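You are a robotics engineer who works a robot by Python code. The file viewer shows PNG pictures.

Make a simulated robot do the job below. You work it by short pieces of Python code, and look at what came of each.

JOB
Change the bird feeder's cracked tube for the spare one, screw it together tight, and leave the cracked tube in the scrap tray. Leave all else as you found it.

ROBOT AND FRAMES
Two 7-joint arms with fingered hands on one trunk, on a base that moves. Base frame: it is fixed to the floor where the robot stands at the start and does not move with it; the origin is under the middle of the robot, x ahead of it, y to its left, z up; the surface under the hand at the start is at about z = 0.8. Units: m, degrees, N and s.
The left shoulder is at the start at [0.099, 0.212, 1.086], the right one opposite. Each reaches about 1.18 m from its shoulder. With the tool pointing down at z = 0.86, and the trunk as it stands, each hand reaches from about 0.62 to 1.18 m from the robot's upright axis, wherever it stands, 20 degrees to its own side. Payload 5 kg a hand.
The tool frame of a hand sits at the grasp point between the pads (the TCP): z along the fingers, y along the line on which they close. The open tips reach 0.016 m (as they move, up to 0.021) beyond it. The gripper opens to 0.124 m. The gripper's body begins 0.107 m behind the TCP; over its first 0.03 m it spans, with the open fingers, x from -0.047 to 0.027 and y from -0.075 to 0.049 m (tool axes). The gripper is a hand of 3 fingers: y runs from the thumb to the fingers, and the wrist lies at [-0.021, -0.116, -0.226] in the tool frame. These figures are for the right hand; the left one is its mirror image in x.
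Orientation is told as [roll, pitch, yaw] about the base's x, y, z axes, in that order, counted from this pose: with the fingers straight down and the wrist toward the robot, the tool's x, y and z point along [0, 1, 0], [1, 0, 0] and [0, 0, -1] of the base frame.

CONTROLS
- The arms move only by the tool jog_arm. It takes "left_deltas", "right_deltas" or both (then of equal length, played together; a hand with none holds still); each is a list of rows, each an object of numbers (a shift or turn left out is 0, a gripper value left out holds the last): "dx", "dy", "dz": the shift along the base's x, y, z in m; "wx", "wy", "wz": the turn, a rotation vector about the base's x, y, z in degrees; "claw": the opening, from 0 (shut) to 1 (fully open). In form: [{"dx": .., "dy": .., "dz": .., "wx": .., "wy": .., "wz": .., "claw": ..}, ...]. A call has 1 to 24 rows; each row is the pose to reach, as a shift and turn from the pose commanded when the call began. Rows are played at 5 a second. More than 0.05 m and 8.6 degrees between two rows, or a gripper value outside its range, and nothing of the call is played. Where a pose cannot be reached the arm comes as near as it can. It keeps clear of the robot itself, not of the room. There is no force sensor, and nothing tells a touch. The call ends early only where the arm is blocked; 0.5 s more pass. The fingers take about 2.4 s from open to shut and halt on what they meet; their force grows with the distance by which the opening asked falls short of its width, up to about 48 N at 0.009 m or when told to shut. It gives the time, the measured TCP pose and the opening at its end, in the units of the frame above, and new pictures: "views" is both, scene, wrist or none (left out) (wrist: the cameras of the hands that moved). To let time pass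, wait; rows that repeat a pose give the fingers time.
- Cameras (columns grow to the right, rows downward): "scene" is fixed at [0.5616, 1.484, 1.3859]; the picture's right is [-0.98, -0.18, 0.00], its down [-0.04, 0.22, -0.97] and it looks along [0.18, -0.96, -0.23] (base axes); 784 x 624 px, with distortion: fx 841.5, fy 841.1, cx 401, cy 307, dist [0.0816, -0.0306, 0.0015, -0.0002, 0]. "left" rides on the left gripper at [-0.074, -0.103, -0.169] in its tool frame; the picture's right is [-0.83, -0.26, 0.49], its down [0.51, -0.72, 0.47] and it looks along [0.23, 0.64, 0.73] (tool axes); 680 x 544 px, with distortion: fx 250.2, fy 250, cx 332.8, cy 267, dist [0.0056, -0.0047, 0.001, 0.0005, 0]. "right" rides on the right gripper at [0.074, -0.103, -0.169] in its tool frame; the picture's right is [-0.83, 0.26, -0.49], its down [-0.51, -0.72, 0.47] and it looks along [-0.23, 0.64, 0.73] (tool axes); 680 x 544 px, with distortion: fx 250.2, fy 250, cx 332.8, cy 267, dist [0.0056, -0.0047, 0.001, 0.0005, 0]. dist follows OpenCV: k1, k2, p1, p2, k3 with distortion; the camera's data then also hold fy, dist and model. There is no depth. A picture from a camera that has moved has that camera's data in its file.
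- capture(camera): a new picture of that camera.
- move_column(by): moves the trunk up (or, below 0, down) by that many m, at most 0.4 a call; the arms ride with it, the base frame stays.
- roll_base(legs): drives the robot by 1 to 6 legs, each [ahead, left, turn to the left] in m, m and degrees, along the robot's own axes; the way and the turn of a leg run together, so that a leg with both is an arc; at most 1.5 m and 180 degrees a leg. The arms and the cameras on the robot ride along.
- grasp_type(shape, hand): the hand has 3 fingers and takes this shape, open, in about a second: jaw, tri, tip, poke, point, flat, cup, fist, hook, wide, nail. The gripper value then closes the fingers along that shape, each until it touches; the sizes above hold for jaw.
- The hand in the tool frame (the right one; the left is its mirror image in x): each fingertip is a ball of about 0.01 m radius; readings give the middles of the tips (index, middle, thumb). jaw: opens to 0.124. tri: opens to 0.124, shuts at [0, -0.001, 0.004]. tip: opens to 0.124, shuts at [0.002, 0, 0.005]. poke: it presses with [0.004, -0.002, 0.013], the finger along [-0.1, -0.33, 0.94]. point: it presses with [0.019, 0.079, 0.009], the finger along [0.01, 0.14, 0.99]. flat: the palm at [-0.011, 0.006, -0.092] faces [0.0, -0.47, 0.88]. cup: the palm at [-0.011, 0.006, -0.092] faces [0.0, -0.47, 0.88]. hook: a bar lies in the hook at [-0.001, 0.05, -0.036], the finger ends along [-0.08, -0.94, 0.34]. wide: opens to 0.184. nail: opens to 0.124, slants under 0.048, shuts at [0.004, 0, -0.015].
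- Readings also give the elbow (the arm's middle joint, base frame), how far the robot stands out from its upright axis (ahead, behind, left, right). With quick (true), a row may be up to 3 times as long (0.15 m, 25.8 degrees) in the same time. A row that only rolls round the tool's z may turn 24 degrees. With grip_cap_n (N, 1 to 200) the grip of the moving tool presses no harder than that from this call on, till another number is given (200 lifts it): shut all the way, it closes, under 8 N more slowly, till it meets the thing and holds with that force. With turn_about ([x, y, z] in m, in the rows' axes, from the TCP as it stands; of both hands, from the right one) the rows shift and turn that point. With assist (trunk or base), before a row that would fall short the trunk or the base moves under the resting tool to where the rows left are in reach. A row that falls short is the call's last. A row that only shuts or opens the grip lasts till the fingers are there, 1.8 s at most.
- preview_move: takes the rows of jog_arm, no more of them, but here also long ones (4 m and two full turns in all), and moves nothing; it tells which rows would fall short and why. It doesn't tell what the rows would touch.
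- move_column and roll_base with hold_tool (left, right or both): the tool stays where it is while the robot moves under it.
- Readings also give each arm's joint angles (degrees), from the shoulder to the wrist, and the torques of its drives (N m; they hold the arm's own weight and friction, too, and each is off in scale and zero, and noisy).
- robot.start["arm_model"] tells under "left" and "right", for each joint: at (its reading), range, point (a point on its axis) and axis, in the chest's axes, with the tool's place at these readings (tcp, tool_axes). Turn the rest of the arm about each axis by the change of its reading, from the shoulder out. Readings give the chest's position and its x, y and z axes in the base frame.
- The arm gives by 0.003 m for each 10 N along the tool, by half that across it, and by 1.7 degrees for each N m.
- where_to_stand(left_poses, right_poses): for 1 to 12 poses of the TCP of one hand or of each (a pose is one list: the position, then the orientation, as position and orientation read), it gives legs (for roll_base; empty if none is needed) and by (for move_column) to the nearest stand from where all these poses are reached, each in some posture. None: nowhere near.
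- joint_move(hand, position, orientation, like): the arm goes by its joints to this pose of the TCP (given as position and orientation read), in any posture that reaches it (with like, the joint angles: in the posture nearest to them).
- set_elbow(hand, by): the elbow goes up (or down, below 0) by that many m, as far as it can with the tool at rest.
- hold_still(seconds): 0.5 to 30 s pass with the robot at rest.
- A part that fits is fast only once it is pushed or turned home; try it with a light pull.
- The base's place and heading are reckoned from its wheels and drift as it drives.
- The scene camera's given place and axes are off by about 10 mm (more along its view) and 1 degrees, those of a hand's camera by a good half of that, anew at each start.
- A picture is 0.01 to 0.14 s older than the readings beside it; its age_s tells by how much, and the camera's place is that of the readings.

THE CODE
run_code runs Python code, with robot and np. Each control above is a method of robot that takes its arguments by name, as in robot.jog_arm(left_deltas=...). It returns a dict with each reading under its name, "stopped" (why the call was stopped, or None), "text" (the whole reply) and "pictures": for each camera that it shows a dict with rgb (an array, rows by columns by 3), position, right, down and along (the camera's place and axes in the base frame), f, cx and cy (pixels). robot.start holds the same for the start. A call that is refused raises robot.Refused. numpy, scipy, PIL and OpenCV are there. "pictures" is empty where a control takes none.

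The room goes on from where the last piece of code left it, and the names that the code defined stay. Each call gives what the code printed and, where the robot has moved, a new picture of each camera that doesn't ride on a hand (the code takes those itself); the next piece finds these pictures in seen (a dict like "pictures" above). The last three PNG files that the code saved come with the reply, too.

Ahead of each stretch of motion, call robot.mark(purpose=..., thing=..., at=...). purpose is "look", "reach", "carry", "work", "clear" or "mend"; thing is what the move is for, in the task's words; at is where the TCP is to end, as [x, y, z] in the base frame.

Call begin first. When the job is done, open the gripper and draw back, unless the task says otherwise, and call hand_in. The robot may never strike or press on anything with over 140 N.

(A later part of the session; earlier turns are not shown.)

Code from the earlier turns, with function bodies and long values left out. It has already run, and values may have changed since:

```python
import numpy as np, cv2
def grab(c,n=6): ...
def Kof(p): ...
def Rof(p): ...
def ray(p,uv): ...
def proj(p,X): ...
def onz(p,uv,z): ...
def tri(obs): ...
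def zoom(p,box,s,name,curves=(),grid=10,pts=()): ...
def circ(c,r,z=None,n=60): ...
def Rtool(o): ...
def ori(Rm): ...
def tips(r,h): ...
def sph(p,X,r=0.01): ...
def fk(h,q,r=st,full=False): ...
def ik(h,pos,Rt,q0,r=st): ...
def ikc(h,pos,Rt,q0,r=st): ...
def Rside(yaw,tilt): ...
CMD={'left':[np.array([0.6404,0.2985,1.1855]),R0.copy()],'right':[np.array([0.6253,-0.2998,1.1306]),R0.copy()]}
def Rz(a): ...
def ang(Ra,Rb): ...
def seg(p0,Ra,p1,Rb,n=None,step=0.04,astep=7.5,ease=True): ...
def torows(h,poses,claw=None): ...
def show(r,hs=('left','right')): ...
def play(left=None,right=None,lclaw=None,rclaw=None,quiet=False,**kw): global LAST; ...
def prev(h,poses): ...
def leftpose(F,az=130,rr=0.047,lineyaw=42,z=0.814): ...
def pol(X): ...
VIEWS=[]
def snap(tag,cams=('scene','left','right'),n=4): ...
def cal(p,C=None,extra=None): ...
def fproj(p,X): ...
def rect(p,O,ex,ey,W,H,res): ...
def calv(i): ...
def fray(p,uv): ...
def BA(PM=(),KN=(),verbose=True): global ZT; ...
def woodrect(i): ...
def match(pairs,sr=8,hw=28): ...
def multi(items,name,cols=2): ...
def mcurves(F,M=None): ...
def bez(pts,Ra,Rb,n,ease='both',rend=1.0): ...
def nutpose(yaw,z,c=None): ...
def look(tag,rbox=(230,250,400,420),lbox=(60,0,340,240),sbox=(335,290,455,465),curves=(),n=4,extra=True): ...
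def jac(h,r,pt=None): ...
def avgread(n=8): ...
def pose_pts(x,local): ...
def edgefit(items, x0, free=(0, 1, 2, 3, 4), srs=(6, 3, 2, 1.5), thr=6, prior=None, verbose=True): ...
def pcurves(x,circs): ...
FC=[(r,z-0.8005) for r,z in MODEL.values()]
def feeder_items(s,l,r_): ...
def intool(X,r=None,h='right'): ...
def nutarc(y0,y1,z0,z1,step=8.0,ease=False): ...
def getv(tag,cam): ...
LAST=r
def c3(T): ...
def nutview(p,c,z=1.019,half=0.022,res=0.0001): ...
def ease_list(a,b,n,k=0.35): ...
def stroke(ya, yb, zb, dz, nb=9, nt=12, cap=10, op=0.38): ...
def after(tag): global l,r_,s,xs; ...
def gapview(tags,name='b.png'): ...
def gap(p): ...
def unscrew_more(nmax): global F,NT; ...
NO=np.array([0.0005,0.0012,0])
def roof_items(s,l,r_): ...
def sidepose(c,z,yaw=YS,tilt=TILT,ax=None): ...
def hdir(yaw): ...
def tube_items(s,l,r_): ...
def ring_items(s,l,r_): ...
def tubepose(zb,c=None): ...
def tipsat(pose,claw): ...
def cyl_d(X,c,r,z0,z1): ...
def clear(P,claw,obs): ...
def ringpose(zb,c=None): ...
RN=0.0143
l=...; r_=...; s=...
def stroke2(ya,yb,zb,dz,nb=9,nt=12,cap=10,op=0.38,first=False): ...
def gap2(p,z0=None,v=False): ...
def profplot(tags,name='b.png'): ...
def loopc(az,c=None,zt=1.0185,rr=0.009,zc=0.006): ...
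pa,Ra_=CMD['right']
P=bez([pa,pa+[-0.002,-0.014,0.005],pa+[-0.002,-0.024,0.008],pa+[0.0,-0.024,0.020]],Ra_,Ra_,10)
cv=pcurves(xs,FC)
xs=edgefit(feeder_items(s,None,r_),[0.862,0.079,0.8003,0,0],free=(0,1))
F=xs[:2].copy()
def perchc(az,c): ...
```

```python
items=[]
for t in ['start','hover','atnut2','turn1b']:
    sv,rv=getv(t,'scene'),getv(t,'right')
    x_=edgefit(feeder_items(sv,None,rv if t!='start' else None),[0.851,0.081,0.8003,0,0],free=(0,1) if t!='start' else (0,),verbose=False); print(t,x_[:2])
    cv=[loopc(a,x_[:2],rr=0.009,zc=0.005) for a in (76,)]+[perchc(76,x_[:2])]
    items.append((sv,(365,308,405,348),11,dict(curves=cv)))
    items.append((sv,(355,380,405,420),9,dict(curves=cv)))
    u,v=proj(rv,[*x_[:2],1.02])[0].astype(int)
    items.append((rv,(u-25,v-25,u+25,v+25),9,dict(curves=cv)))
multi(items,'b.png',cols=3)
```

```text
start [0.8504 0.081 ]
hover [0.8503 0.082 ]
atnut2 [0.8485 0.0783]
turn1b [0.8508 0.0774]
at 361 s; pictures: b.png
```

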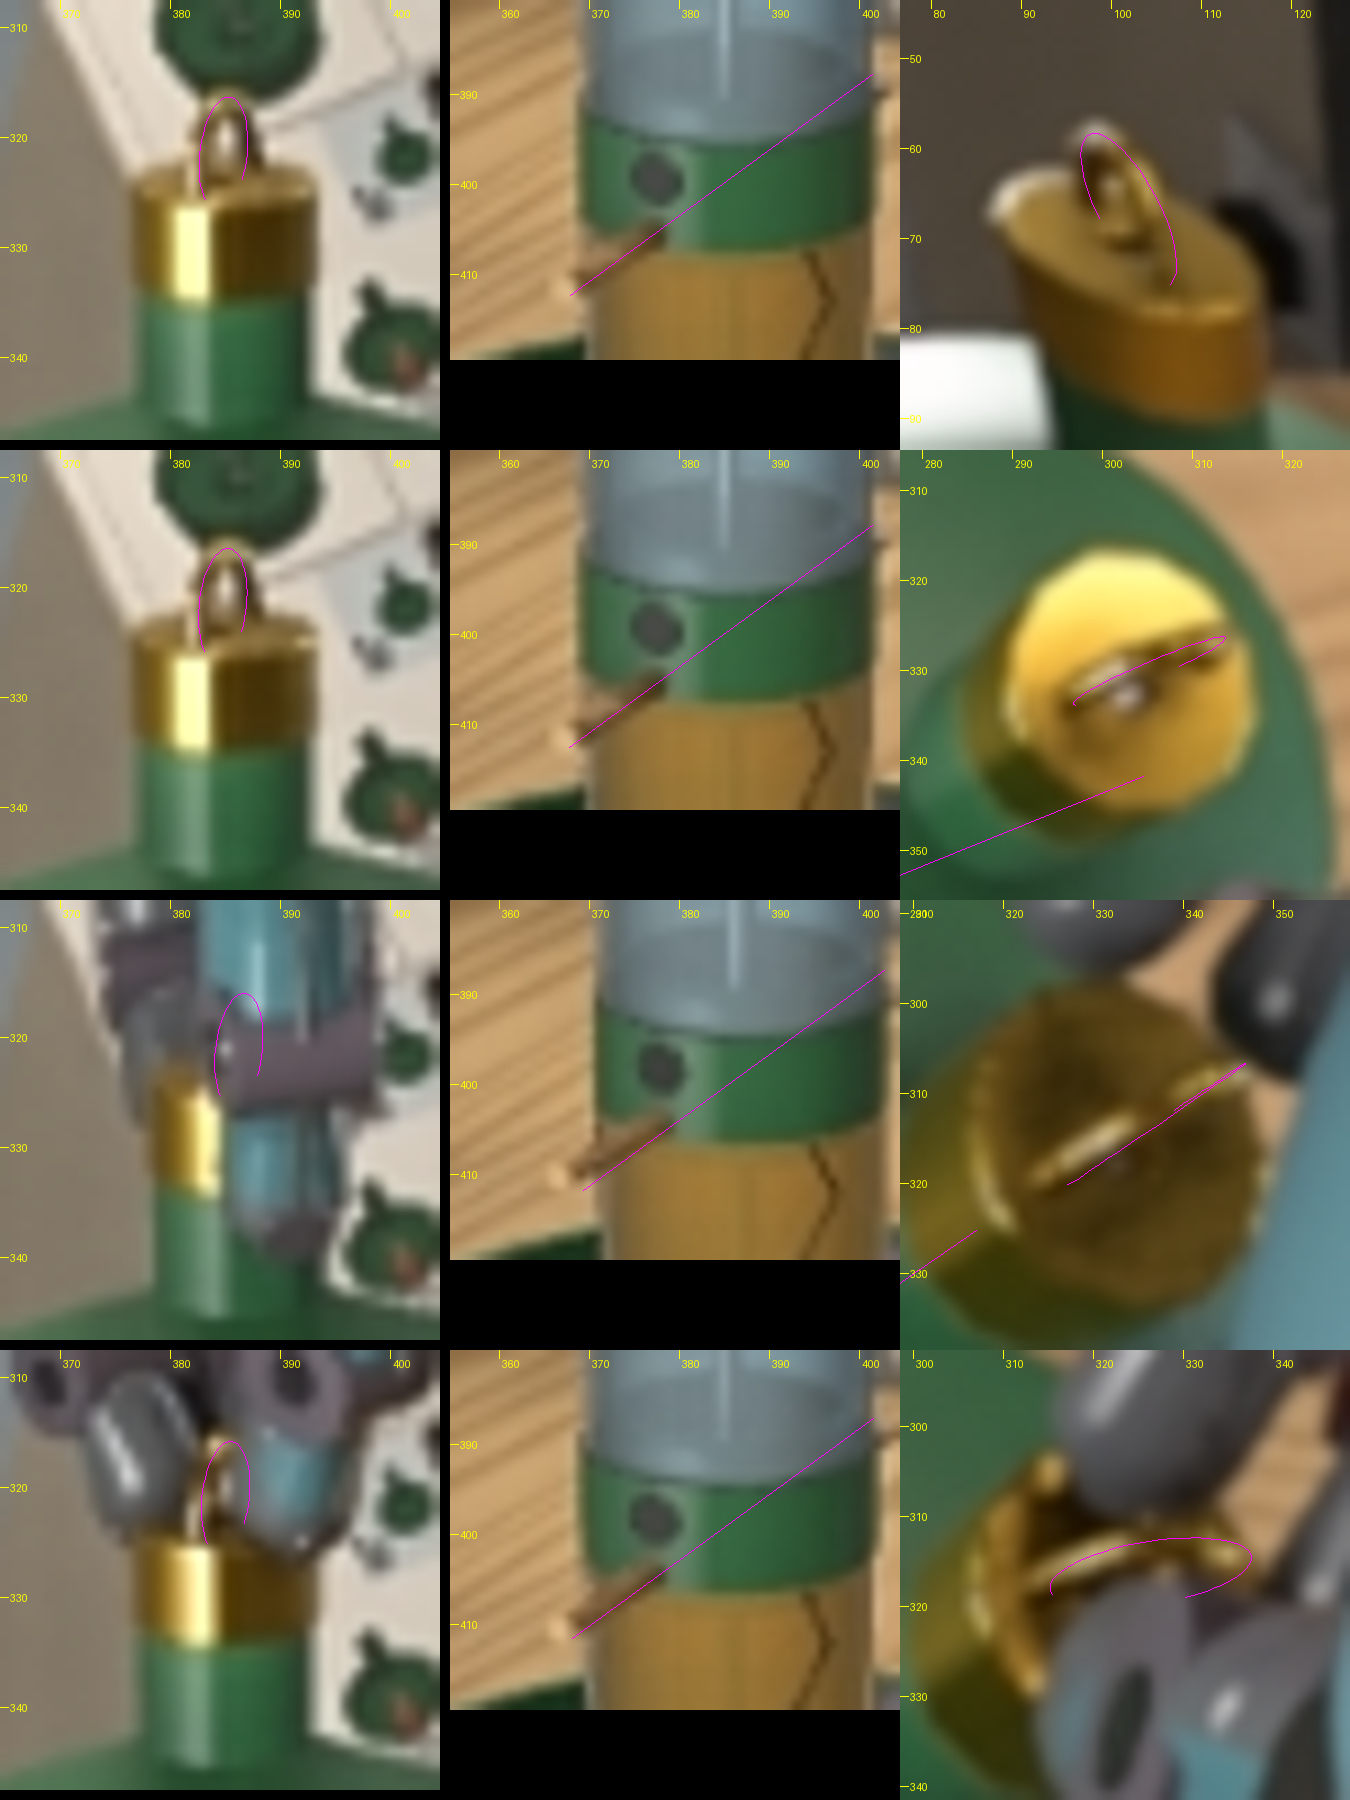

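```python
items=[]
for t in ['atnut','gripnut','slip','atnut2','grip2','turn1','grip3','turn2','grip4','turn3','t12']:
    sv,rv=getv(t,'scene'),getv(t,'right'); v=rv['read']
    x_=edgefit(feeder_items(sv,None,rv),[0.851,0.079,0.8003,0,0],free=(0,1),verbose=False)
    print(t,'t',v['time_s'],v['right_position'],v['right_orientation'],'w',v['right_grip_width'],'nut in tool',intool([*x_[:2],1.011],v),'\n    ',v['right_fingertips'],v['right_joint torques'])
    items.append((rv,(295,275,375,355),5,dict(grid=20)))
multi(items,'b.png',cols=4)
```

```text
atnut t 10.3 [0.8531, 0.0844, 1.0169] [0.0, 0.0, -71.7] w 0.0459 nut in tool [-0.003   0.0001  0.0059] 
     [[0.0077, 0.032, 0.0054], [-0.0154, 0.0338, 0.0044], [0.0004, -0.034, 0.0027]] [49.42, 3.23, 13.94, -4.92, -1.05, 0.67, -0.03]
gripnut t 12.2 [0.8547, 0.0848, 1.0219] [0.2, -0.3, -71.8] w 0.0238 nut in tool [-0.0127  0.0067  0.0109] 
     [[0.0039, 0.011, 0.0012], [-0.0177, 0.0228, 0.0036], [0.0068, -0.0073, -0.0012]] [34.0, -1.89, 9.92, 1.89, 3.15, 1.34, -0.79]
slip t 13.7 [0.8528, 0.0839, 1.0174] [0.1, 0.0, -71.9] w 0.0036 nut in tool [-0.0055  0.0061  0.0064] 
     [[0.0092, 0.0099, 0.0047], [-0.0156, 0.0213, 0.0037], [0.0041, -0.0036, 0.0014]] [48.12, 1.47, 14.08, -2.83, -0.03, 1.34, -0.33]
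atnut2 t 19.3 [0.8458, 0.0779, 1.0144] [0.0, -0.1, -72.0] w 0.042 nut in tool [0.0026 0.0005 0.0034] 
     [[0.0075, 0.0309, 0.0054], [-0.0145, 0.0319, 0.005], [0.0003, -0.0329, 0.004]] [48.55, 1.82, 14.4, -4.53, -1.06, 0.77, -0.1]
grip2 t 20.7 [0.8464, 0.0775, 1.0149] [0.0, 0.0, -72.1] w 0.0235 nut in tool [0.0018 0.0005 0.0039] 
     [[0.0076, 0.0232, 0.0047], [-0.0153, 0.0174, 0.0051], [-0.0006, -0.0226, 0.0036]] [49.22, 1.6, 14.79, -3.8, -1.03, 0.37, -0.04]
turn1 t 22.2 [0.8457, 0.0762, 1.0268] [0.1, -0.3, -42.1] w 0.018 nut in tool [0.0043 0.0036 0.0158] 
     [[0.0089, 0.0194, 0.0041], [-0.0164, 0.0104, 0.0031], [-0.0002, -0.0091, -0.0009]] [32.06, 0.47, 8.62, -3.22, 0.1, -1.26, 0.08]
grip3 t 25.6 [0.8481, 0.077, 1.0114] [-0.1, -0.1, -42.1] w 0.0172 nut in tool [0.0022 0.0019 0.0004] 
     [[0.0093, 0.022, 0.0053], [-0.0166, 0.015, 0.0051], [0.0002, -0.0201, 0.0041]] [48.25, 2.35, 16.1, -5.2, -1.61, 0.16, 0.09]
turn2 t 27.7 [0.8497, 0.0767, 1.0108] [0.0, -0.3, -18.6] w 0.0155 nut in tool [ 0.0008  0.0018 -0.0002] 
     [[0.0087, 0.0212, 0.0044], [-0.0167, 0.0167, 0.0037], [0.0018, -0.0194, 0.0034]] [46.6, 2.75, 16.13, -5.26, -1.47, 0.44, -0.23]
grip4 t 29.1 [0.8492, 0.0776, 1.0109] [-0.1, -0.4, -18.6] w 0.0154 nut in tool [ 0.0009  0.0024 -0.0001] 
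     [[0.0073, 0.0195, 0.0054], [-0.0162, 0.0151, 0.0041], [0.0018, -0.0194, 0.0045]] [46.96, 2.81, 16.38, -5.2, -1.42, 0.54, -0.28]
turn3 t 30.5 [0.849, 0.0781, 1.011] [-0.1, -0.5, 2.0] w 0.0152 nut in tool [-0.0018  0.003   0.    ] 
     [[0.0072, 0.0184, 0.005], [-0.0144, 0.0183, 0.0046], [-0.004, -0.0191, 0.0033]] [47.26, 4.62, 16.1, -5.9, -1.63, 1.1, -0.24]
t12 t 352.8 [0.8558, 0.0784, 1.0132] [0.2, -0.2, -89.9] w 0.0172 nut in tool [0.0001 0.0013 0.0022] 
     [[0.0096, 0.0186, 0.005], [-0.015, 0.0172, 0.005], [0.0008, -0.0194, 0.0041]] [48.94, 0.03, 12.12, -3.22, -0.29, 1.2, -0.13]
at 361 s; pictures: b.png
```

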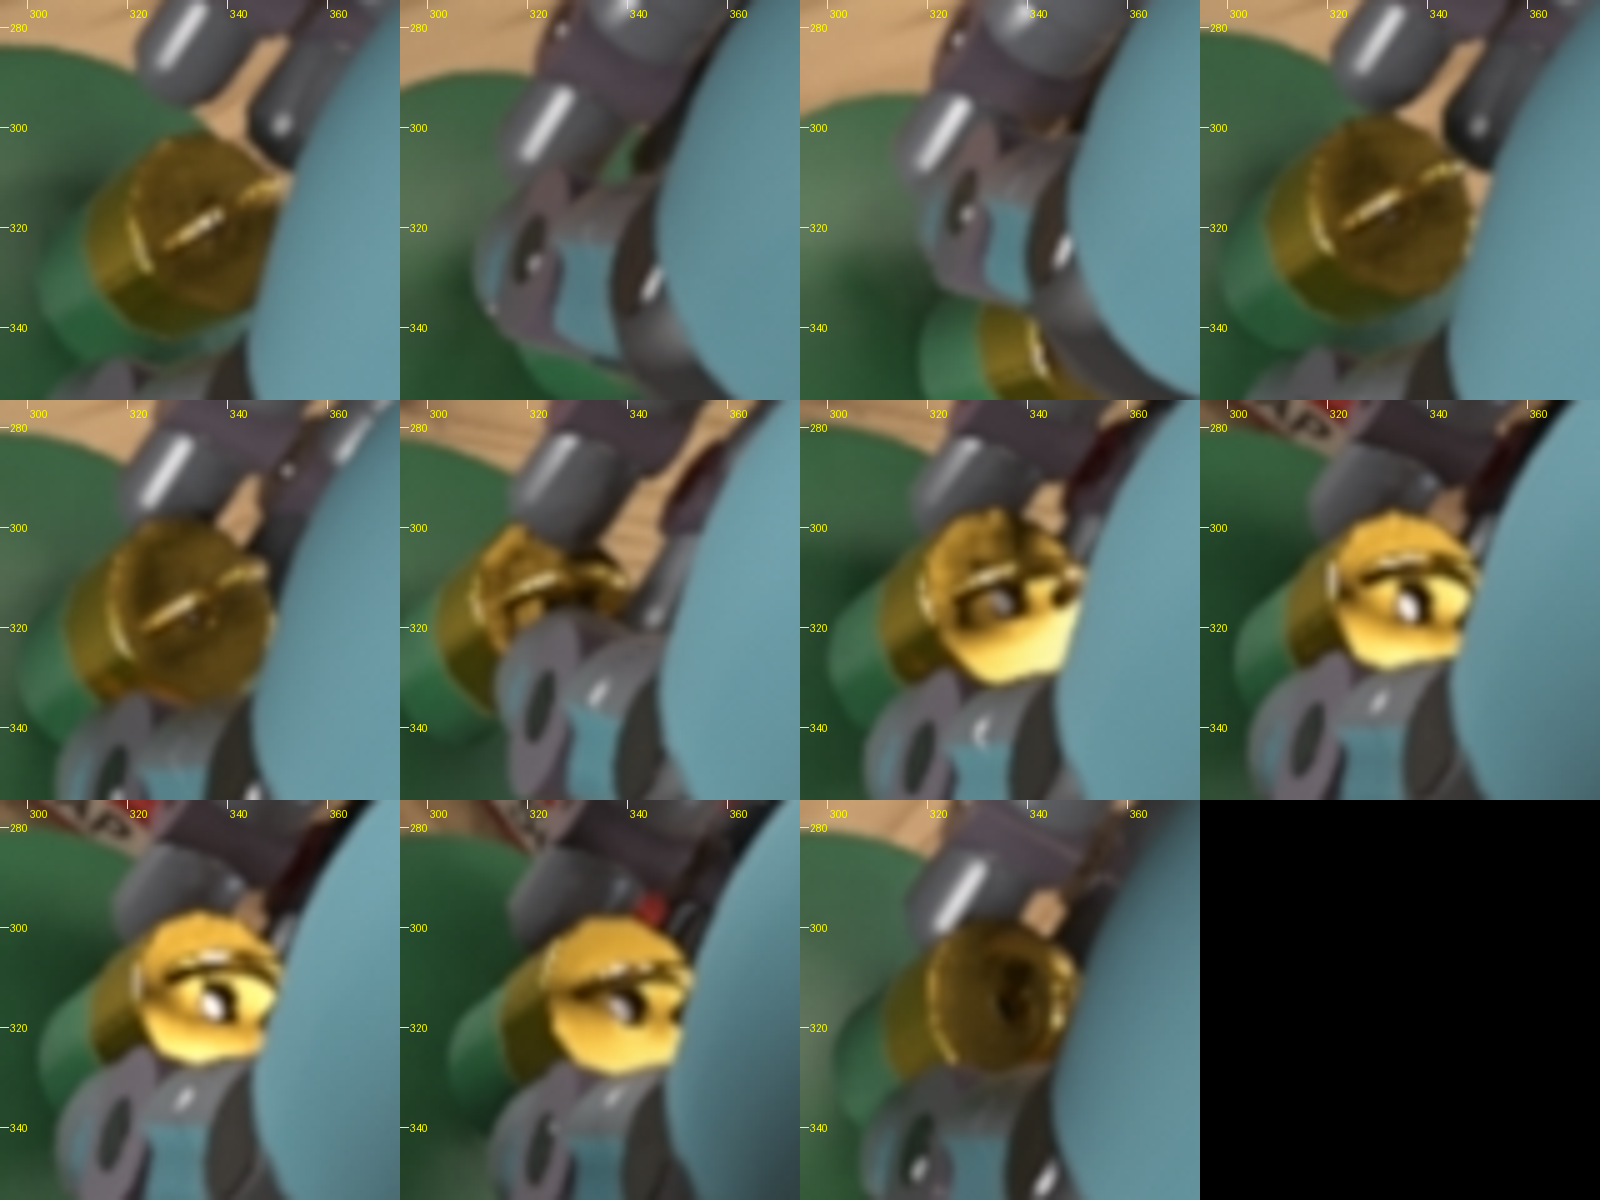

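```python
F=np.array([0.8620,0.0788])
pa,Ra_=CMD['right']; NO0=NO.copy(); NO=np.array([-0.0003,0.0012,0])
g_,Rg=nutpose(-55,1.0108)
P=bez([pa,pa+[0,0,0.035],g_+[0,-0.012,0.06],g_+[0,0,0.055],g_+[0,0,0.02],g_],Ra_,Rg,14,rend=0.6)
Cl=[0,0,0.05,0.15,0.25,0.34,0.38,0.38,0.38,0.38,0.38,0.38,0.36,0.34]
print(np.round([p for p,_ in P],3))
OB=dict(nut=(F,0.0146,0.8,1.019),loop=(F,0.011,0.8,1.035))
for k in range(13): print(k,clear(P[k:k+2],Cl[max(k-1,0)],OB),clear(P[k:k+2],Cl[k+1],OB))
```

```text
[[0.855 0.055 1.033]
 [0.855 0.055 1.039]
 [0.856 0.056 1.047]
 [0.857 0.059 1.055]
 [0.858 0.062 1.06 ]
 [0.859 0.067 1.061]
 [0.86  0.071 1.059]
 [0.861 0.075 1.053]
 [0.861 0.078 1.044]
 [0.862 0.079 1.033]
 [0.862 0.08  1.024]
 [0.862 0.08  1.017]
 [0.862 0.08  1.012]
 [0.862 0.08  1.011]]
0 {'nut': 0.5, 'loop': -5.0} {'nut': 0.5, 'loop': -5.0}
1 {'nut': 6.8, 'loop': -4.6} {'nut': 6.6, 'loop': -6.4}
2 {'nut': 14.7, 'loop': -0.1} {'nut': 14.6, 'loop': -1.1}
3 {'nut': 22.1, 'loop': 6.2} {'nut': 22.1, 'loop': 6.7}
4 {'nut': 27.3, 'loop': 11.4} {'nut': 27.9, 'loop': 13.7}
5 {'nut': 27.0, 'loop': 12.8} {'nut': 29.1, 'loop': 17.1}
6 {'nut': 23.5, 'loop': 12.9} {'nut': 24.6, 'loop': 14.8}
7 {'nut': 18.2, 'loop': 12.6} {'nut': 18.2, 'loop': 12.6}
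8 {'nut': 11.9, 'loop': 12.4} {'nut': 11.9, 'loop': 12.4}
9 {'nut': 9.0, 'loop': 12.6} {'nut': 9.0, 'loop': 12.6}
10 {'nut': 8.9, 'loop': 12.5} {'nut': 8.9, 'loop': 12.5}
11 {'nut': 8.9, 'loop': 12.5} {'nut': 7.7, 'loop': 11.3}
12 {'nut': 8.9, 'loop': 12.5} {'nut': 6.5, 'loop': 10.1}
at 361 s; pictures: none, as the robot has not moved
```

```python
Cl=[0,0,0,0.08,0.17,0.26,0.34,0.38,0.38,0.38,0.38,0.38,0.36,0.34]
robot.mark(purpose='mend',thing='cap nut',at=[float(v) for v in g_])
r=play(right=P,rclaw=Cl)
after('t15'); print(intool([*xs[:2],1.011]))
xq=edgefit([(r_,RN,0.0163,(0,360))],[*F,1.0025,0,0],free=(0,1),srs=(3,2,1.5)); print(intool(xq[:3]))
multi([(r_,(295,275,375,355),9,dict(curves=pcurves(xq,[(RN,0.0163),(RN,0)])+[loopc(106,xq[:2],rr=0.009,zc=0.005)])),(getv('grip3','right'),(295,275,375,355),9)],'b.png')
```

```text
t 364.5 stopped None
right [0.8605, 0.0798, 1.0115] [0.2, 0.0, -55.1] w 0.0412 err mm [-1.1 -0.2  0.7] errdeg [ 0.1 -0.2 -0.1]
   q [132.6, 3.3, -108.8, 69.8, -103.3, 96.3, -61.1] tq [48.59, 2.36, 14.79, -6.21, -1.29, 0.4, 0.02] elbow [0.5494, -0.2066, 1.3163]
   tips [[0.0086, 0.0297, 0.0049], [-0.016, 0.03, 0.0054], [0.0003, -0.0294, 0.0029]]
(array([-0.004 ,  0.0013]), np.float64(0.031049301631841043)) [1.0066 1.006  1.0086]
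fit [0.8623 0.0785 0.8003] tilt [0. 0.] [(24, 0.44), (25, 0.69), (29, 0.12), (33, 0.36), (28, 0.69), (14, 1.11), (14, 0.89), (13, 0.26), (14, 0.12), (61, 0.54)]
[0.0008 0.0021 0.0005]
fit [0.8623 0.0778 1.0025] tilt [0. 0.] [(69, 0.26)]
[0.0003 0.0027 0.009 ]
at 365 s; pictures: scene, a.png, l.png, b.png
```

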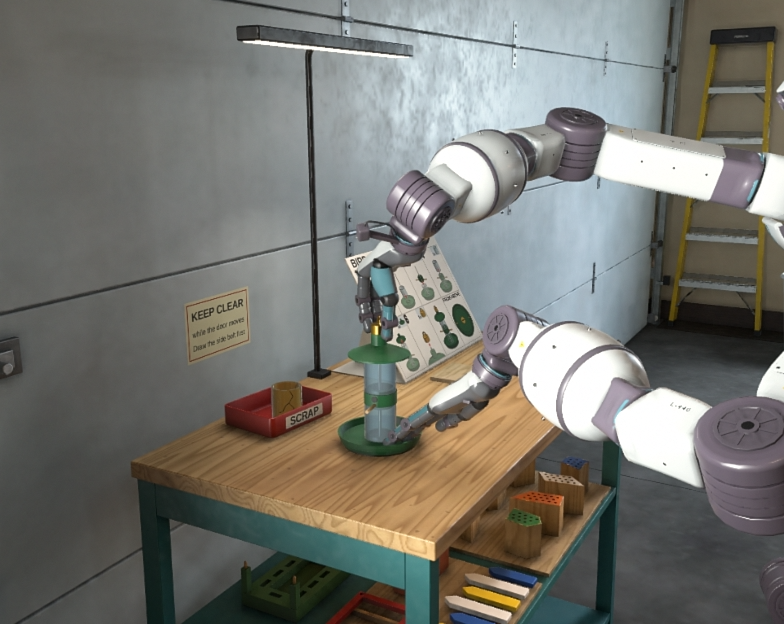

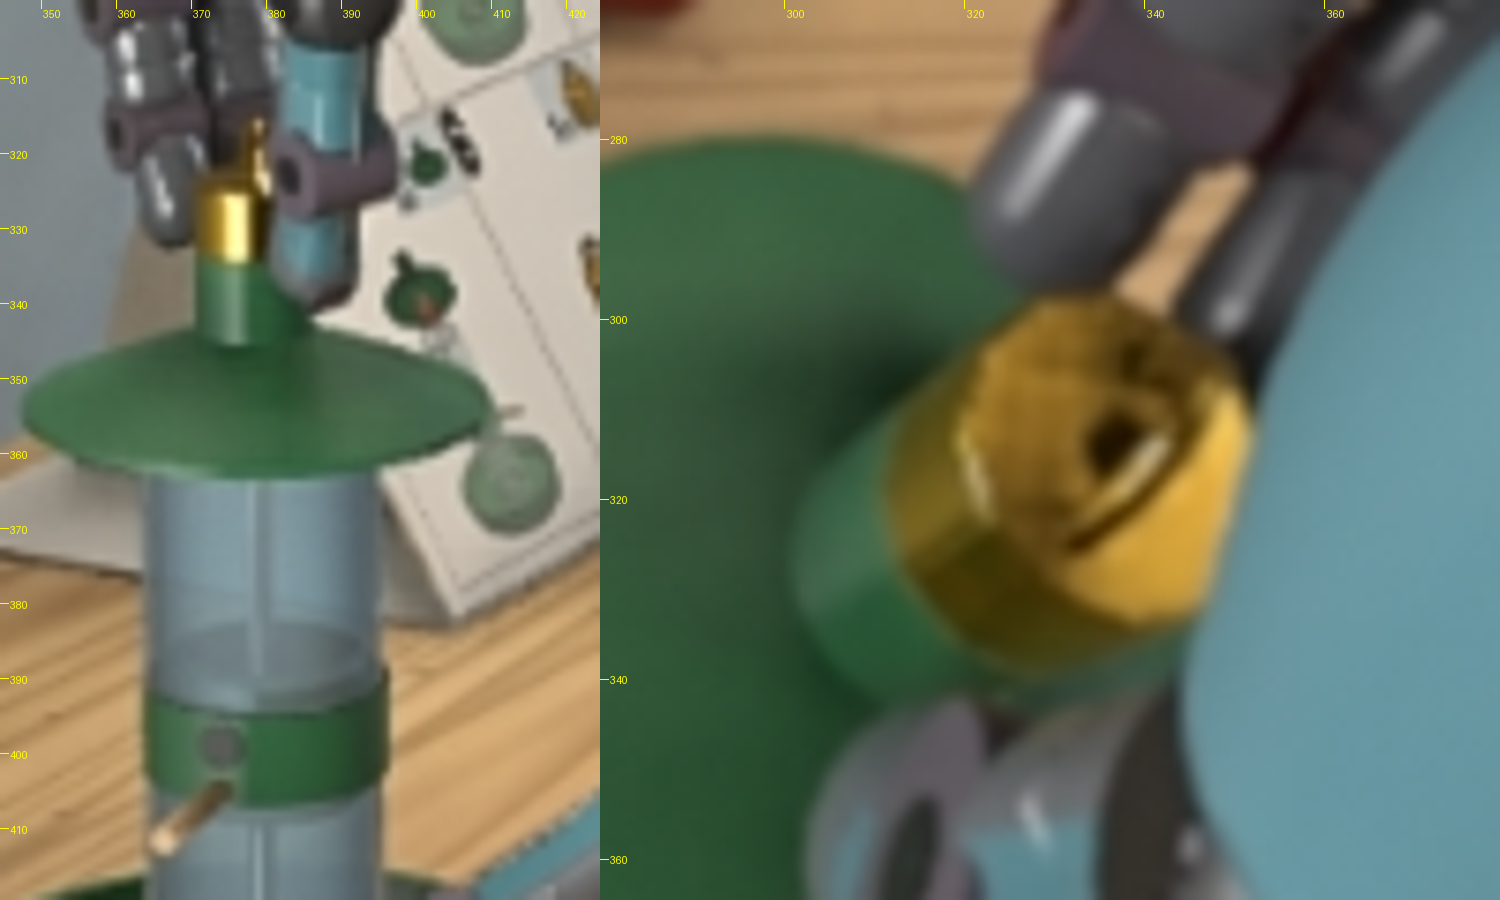

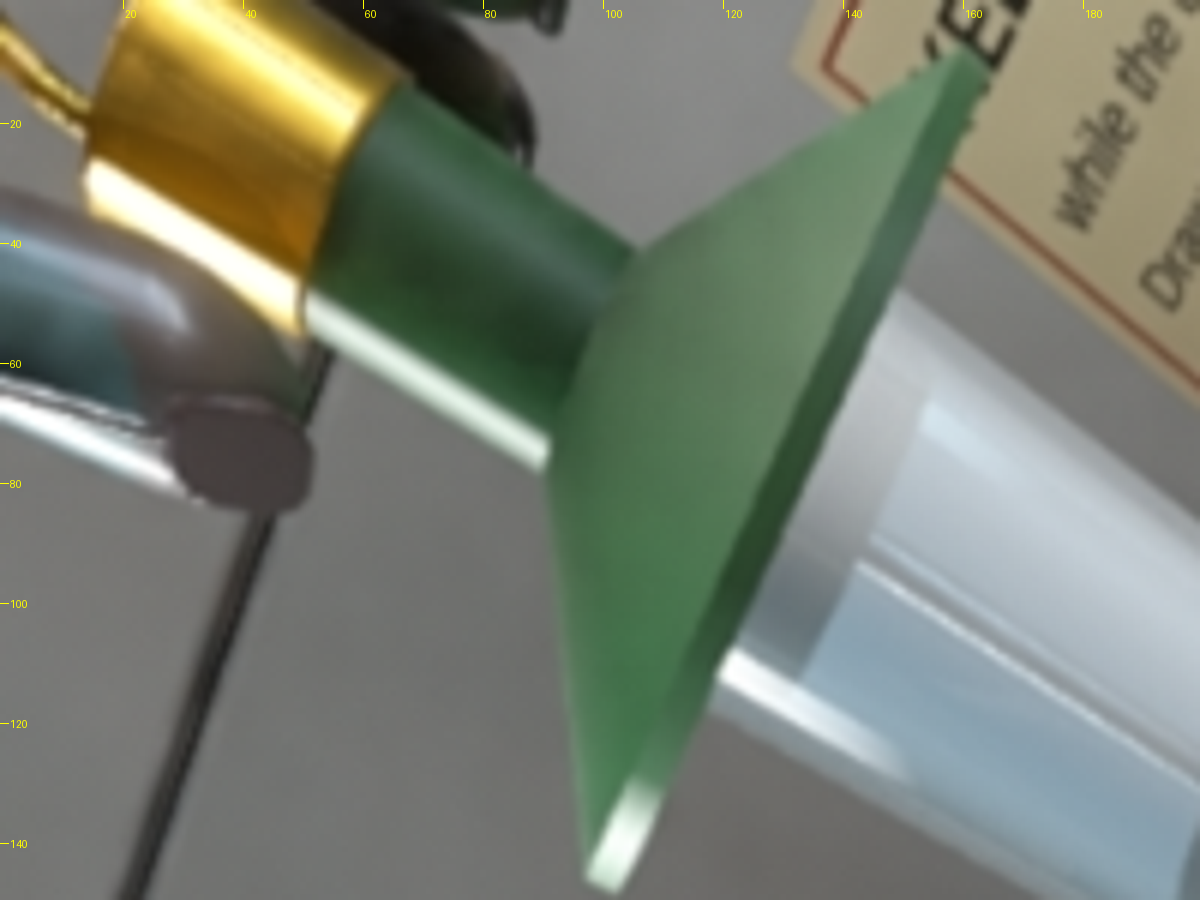

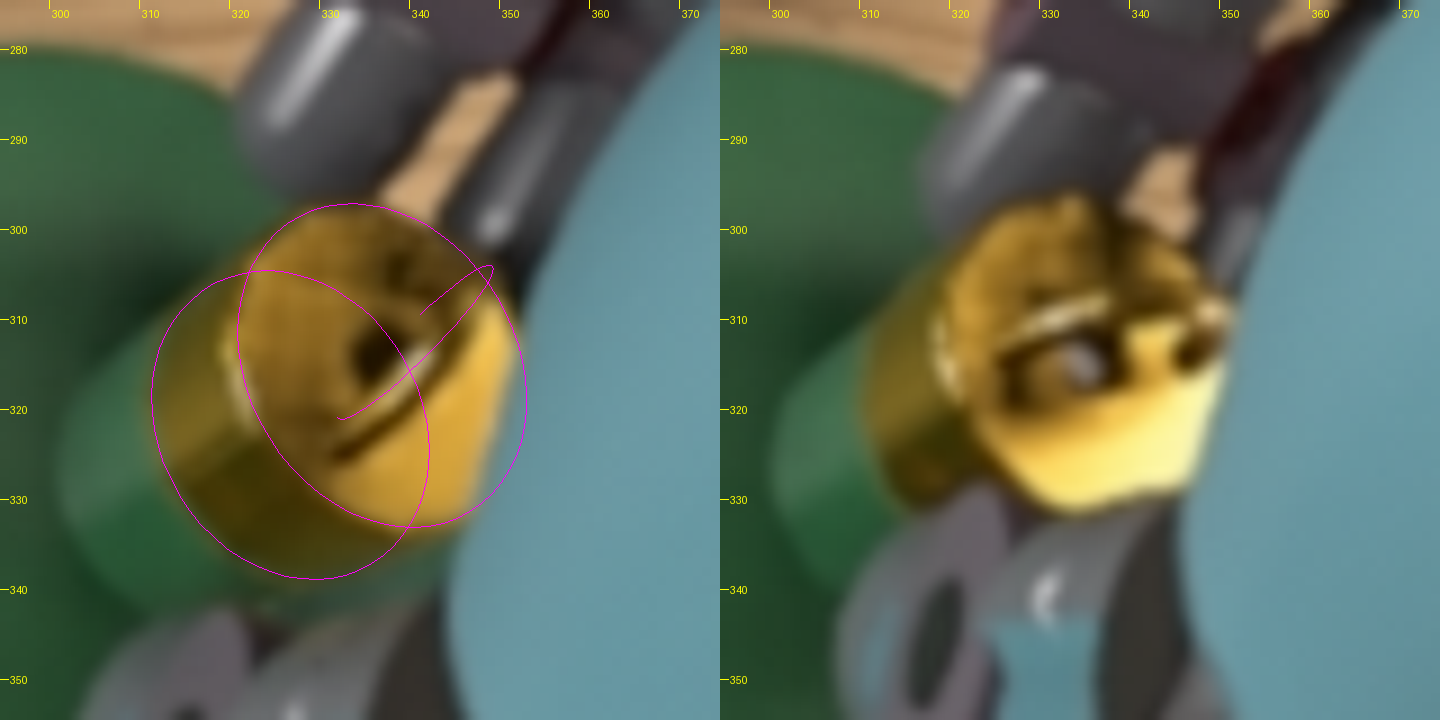

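```python
F=np.array([0.8630,0.0784])
g_,Rg=nutpose(-55,1.0108)
robot.mark(purpose='work',thing='cap nut',at=[float(v) for v in nutpose(-75,1.0108)[0]])
r=play(right=[(g_,Rg)]*2,rclaw=[0.30,0],grip_cap_n=28)
def chk(tag,az):
    global xq
    after(tag)
    xq=edgefit([(r_,RN,0.0163,(ori(CMD['right'][1])[2]+0,ori(CMD['right'][1])[2]+170))],[*xs[:2],1.0025,0,0],free=(0,1),srs=(3,2,1.5)); print('nut in tool',intool(xq[:3]),intool([*xs[:2],1.011]))
    multi([(r_,(300,280,370,350),10,dict(curves=[loopc(az,xq[:2],rr=0.0095,zc=0.004)])),(s,(350,305,410,425),6,dict(curves=[perchc(83,xs[:2])]))],'b.png')
chk('t16',106)
```

```text
t 366.3 stopped None
right [0.8617, 0.0805, 1.0154] [0.4, 0.2, -55.1] w 0.0205 err mm [-0.9  0.9  4.6] errdeg [ 0.4 -0.2 -0.1]
   q [132.7, 3.5, -108.6, 69.7, -103.2, 96.1, -61.2] tq [45.63, 2.66, 13.51, -5.92, -1.37, 1.1, -0.05] elbow [0.5457, -0.2052, 1.3147]
   tips [[0.0101, 0.0198, 0.0052], [-0.016, 0.0159, 0.0045], [-0.0001, -0.0194, 0.0026]]
(array([-0.0005,  0.0016]), np.float64(0.02104263819116039)) [1.0102 1.0107 1.0129]
fit [0.8622 0.08   0.8003] tilt [0. 0.] [(24, 0.29), (25, 0.33), (30, 0.18), (33, 0.35), (32, 0.51), (14, 1.2), (14, 0.99), (6, 0.11), (14, 0.03), (66, 0.51)]
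fit [0.8615 0.0801 1.0025] tilt [0. 0.] [(37, 0.29)]
nut in tool [-0.0005  0.0003  0.0129] [0.0001 0.0007 0.0044]
at 366 s; pictures: scene, a.png, l.png, b.png
```

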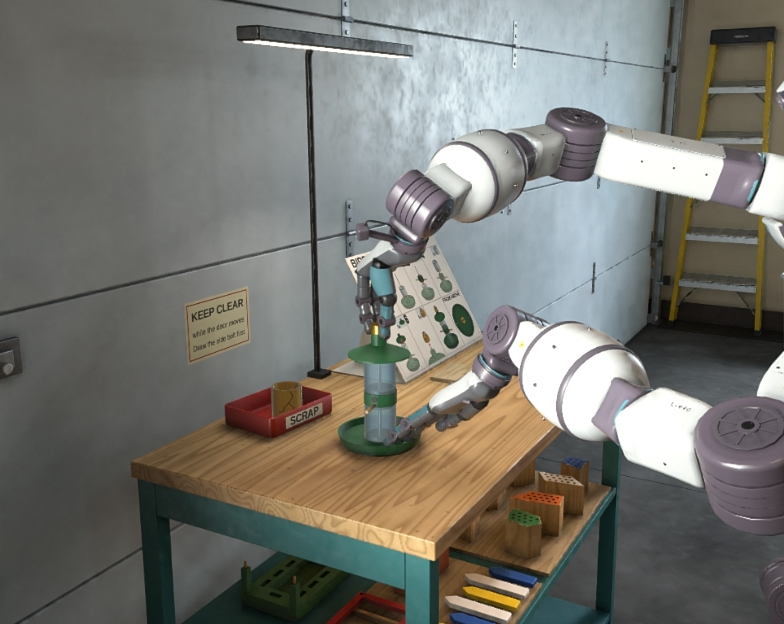

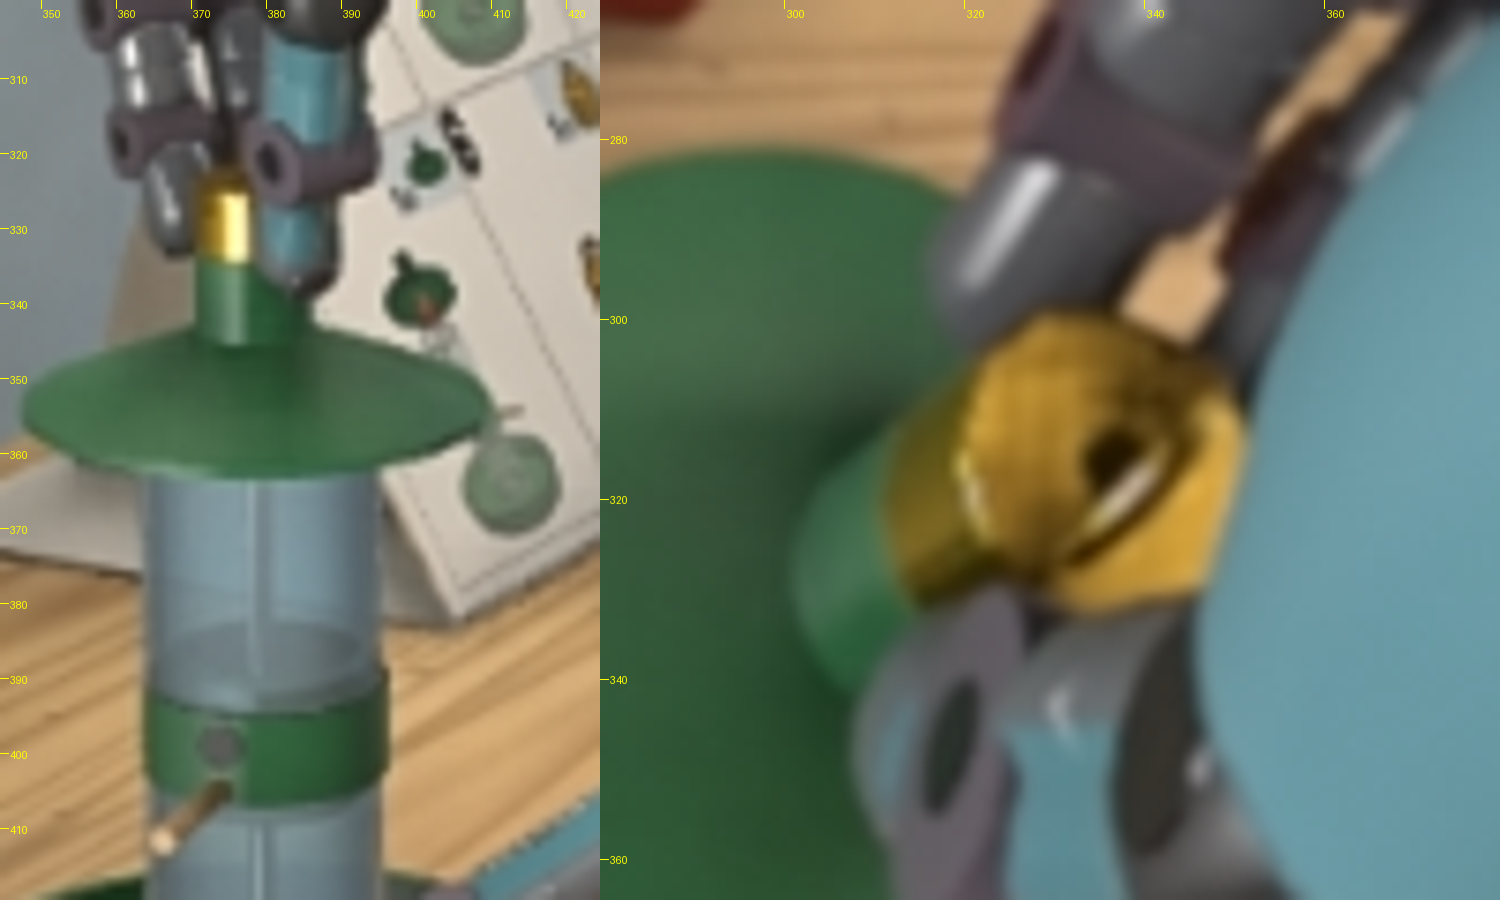

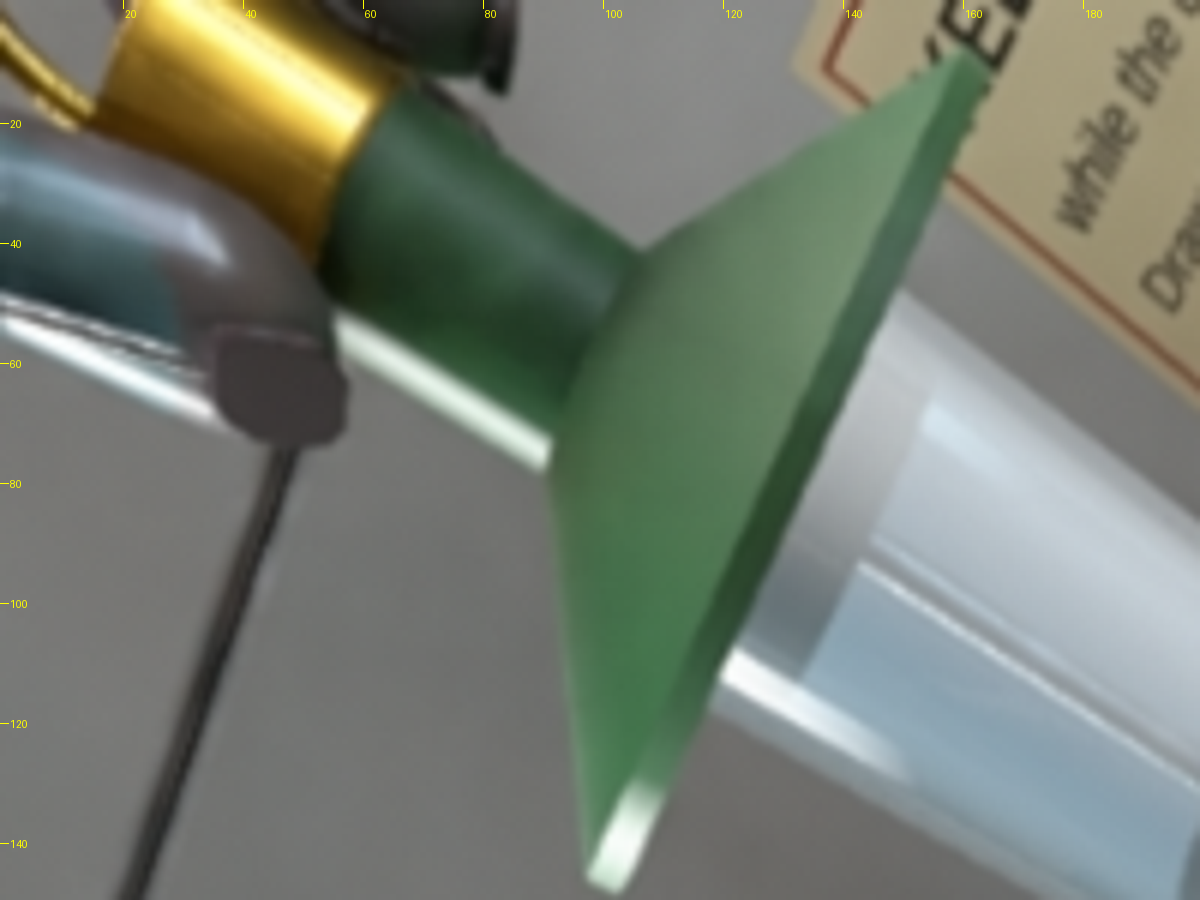

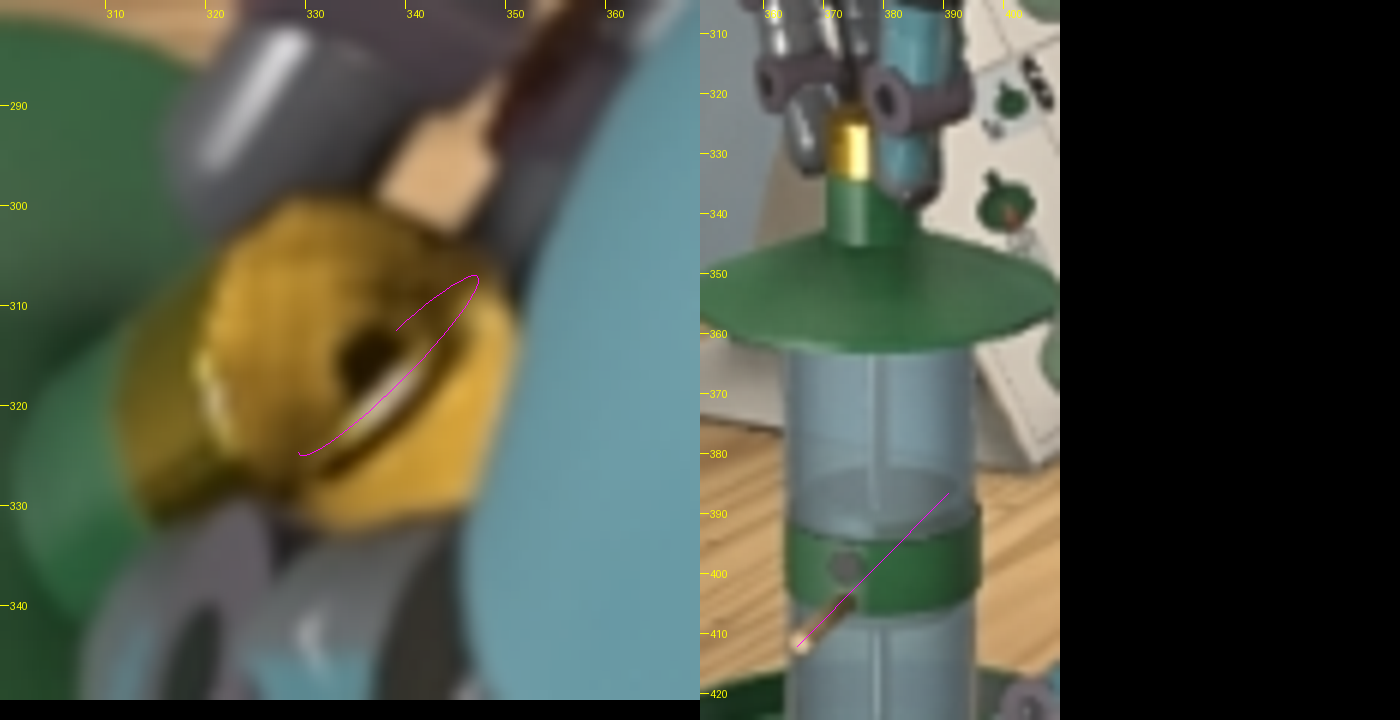

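```python
P=[nutpose(y,z) for y,z in zip((-57,-62,-68,-73),(1.0088,1.0078,1.0072,1.0070))]
r=play(right=P)
chk('t17',90)
```

```text
t 367.6 stopped None
right [0.8579, 0.0824, 1.016] [-0.2, -0.3, -73.0] w 0.0148 err mm [-5.   2.8  9. ] errdeg [-0.3  0.1 -0. ]
   q [130.9, -1.6, -108.1, 59.7, -98.5, 105.2, -50.8] tq [35.88, 9.01, 4.21, -7.42, -1.85, -1.93, 0.47] elbow [0.547, -0.1626, 1.2994]
   tips [[0.0109, 0.0209, 0.0064], [-0.015, 0.0093, 0.0015], [-0.006, -0.015, 0.0024]]
(array([0.0036, 0.0024]), np.float64(0.01988327184965666)) [1.0097 1.0146 1.0135]
fit [0.8648 0.08   0.8003] tilt [0. 0.] [(24, 0.18), (25, 0.21), (31, 0.18), (32, 0.3), (29, 0.21), (14, 0.8), (14, 0.71), (14, 0.21), (14, 0.39), (15, 0.78)]
fit [0.8641 0.0811 1.0025] tilt [0. 0.] [(17, 0.41)]
nut in tool [0.0055 0.003  0.0135] [0.0059 0.0043 0.005 ]
at 368 s; pictures: scene, a.png, l.png, b.png
```

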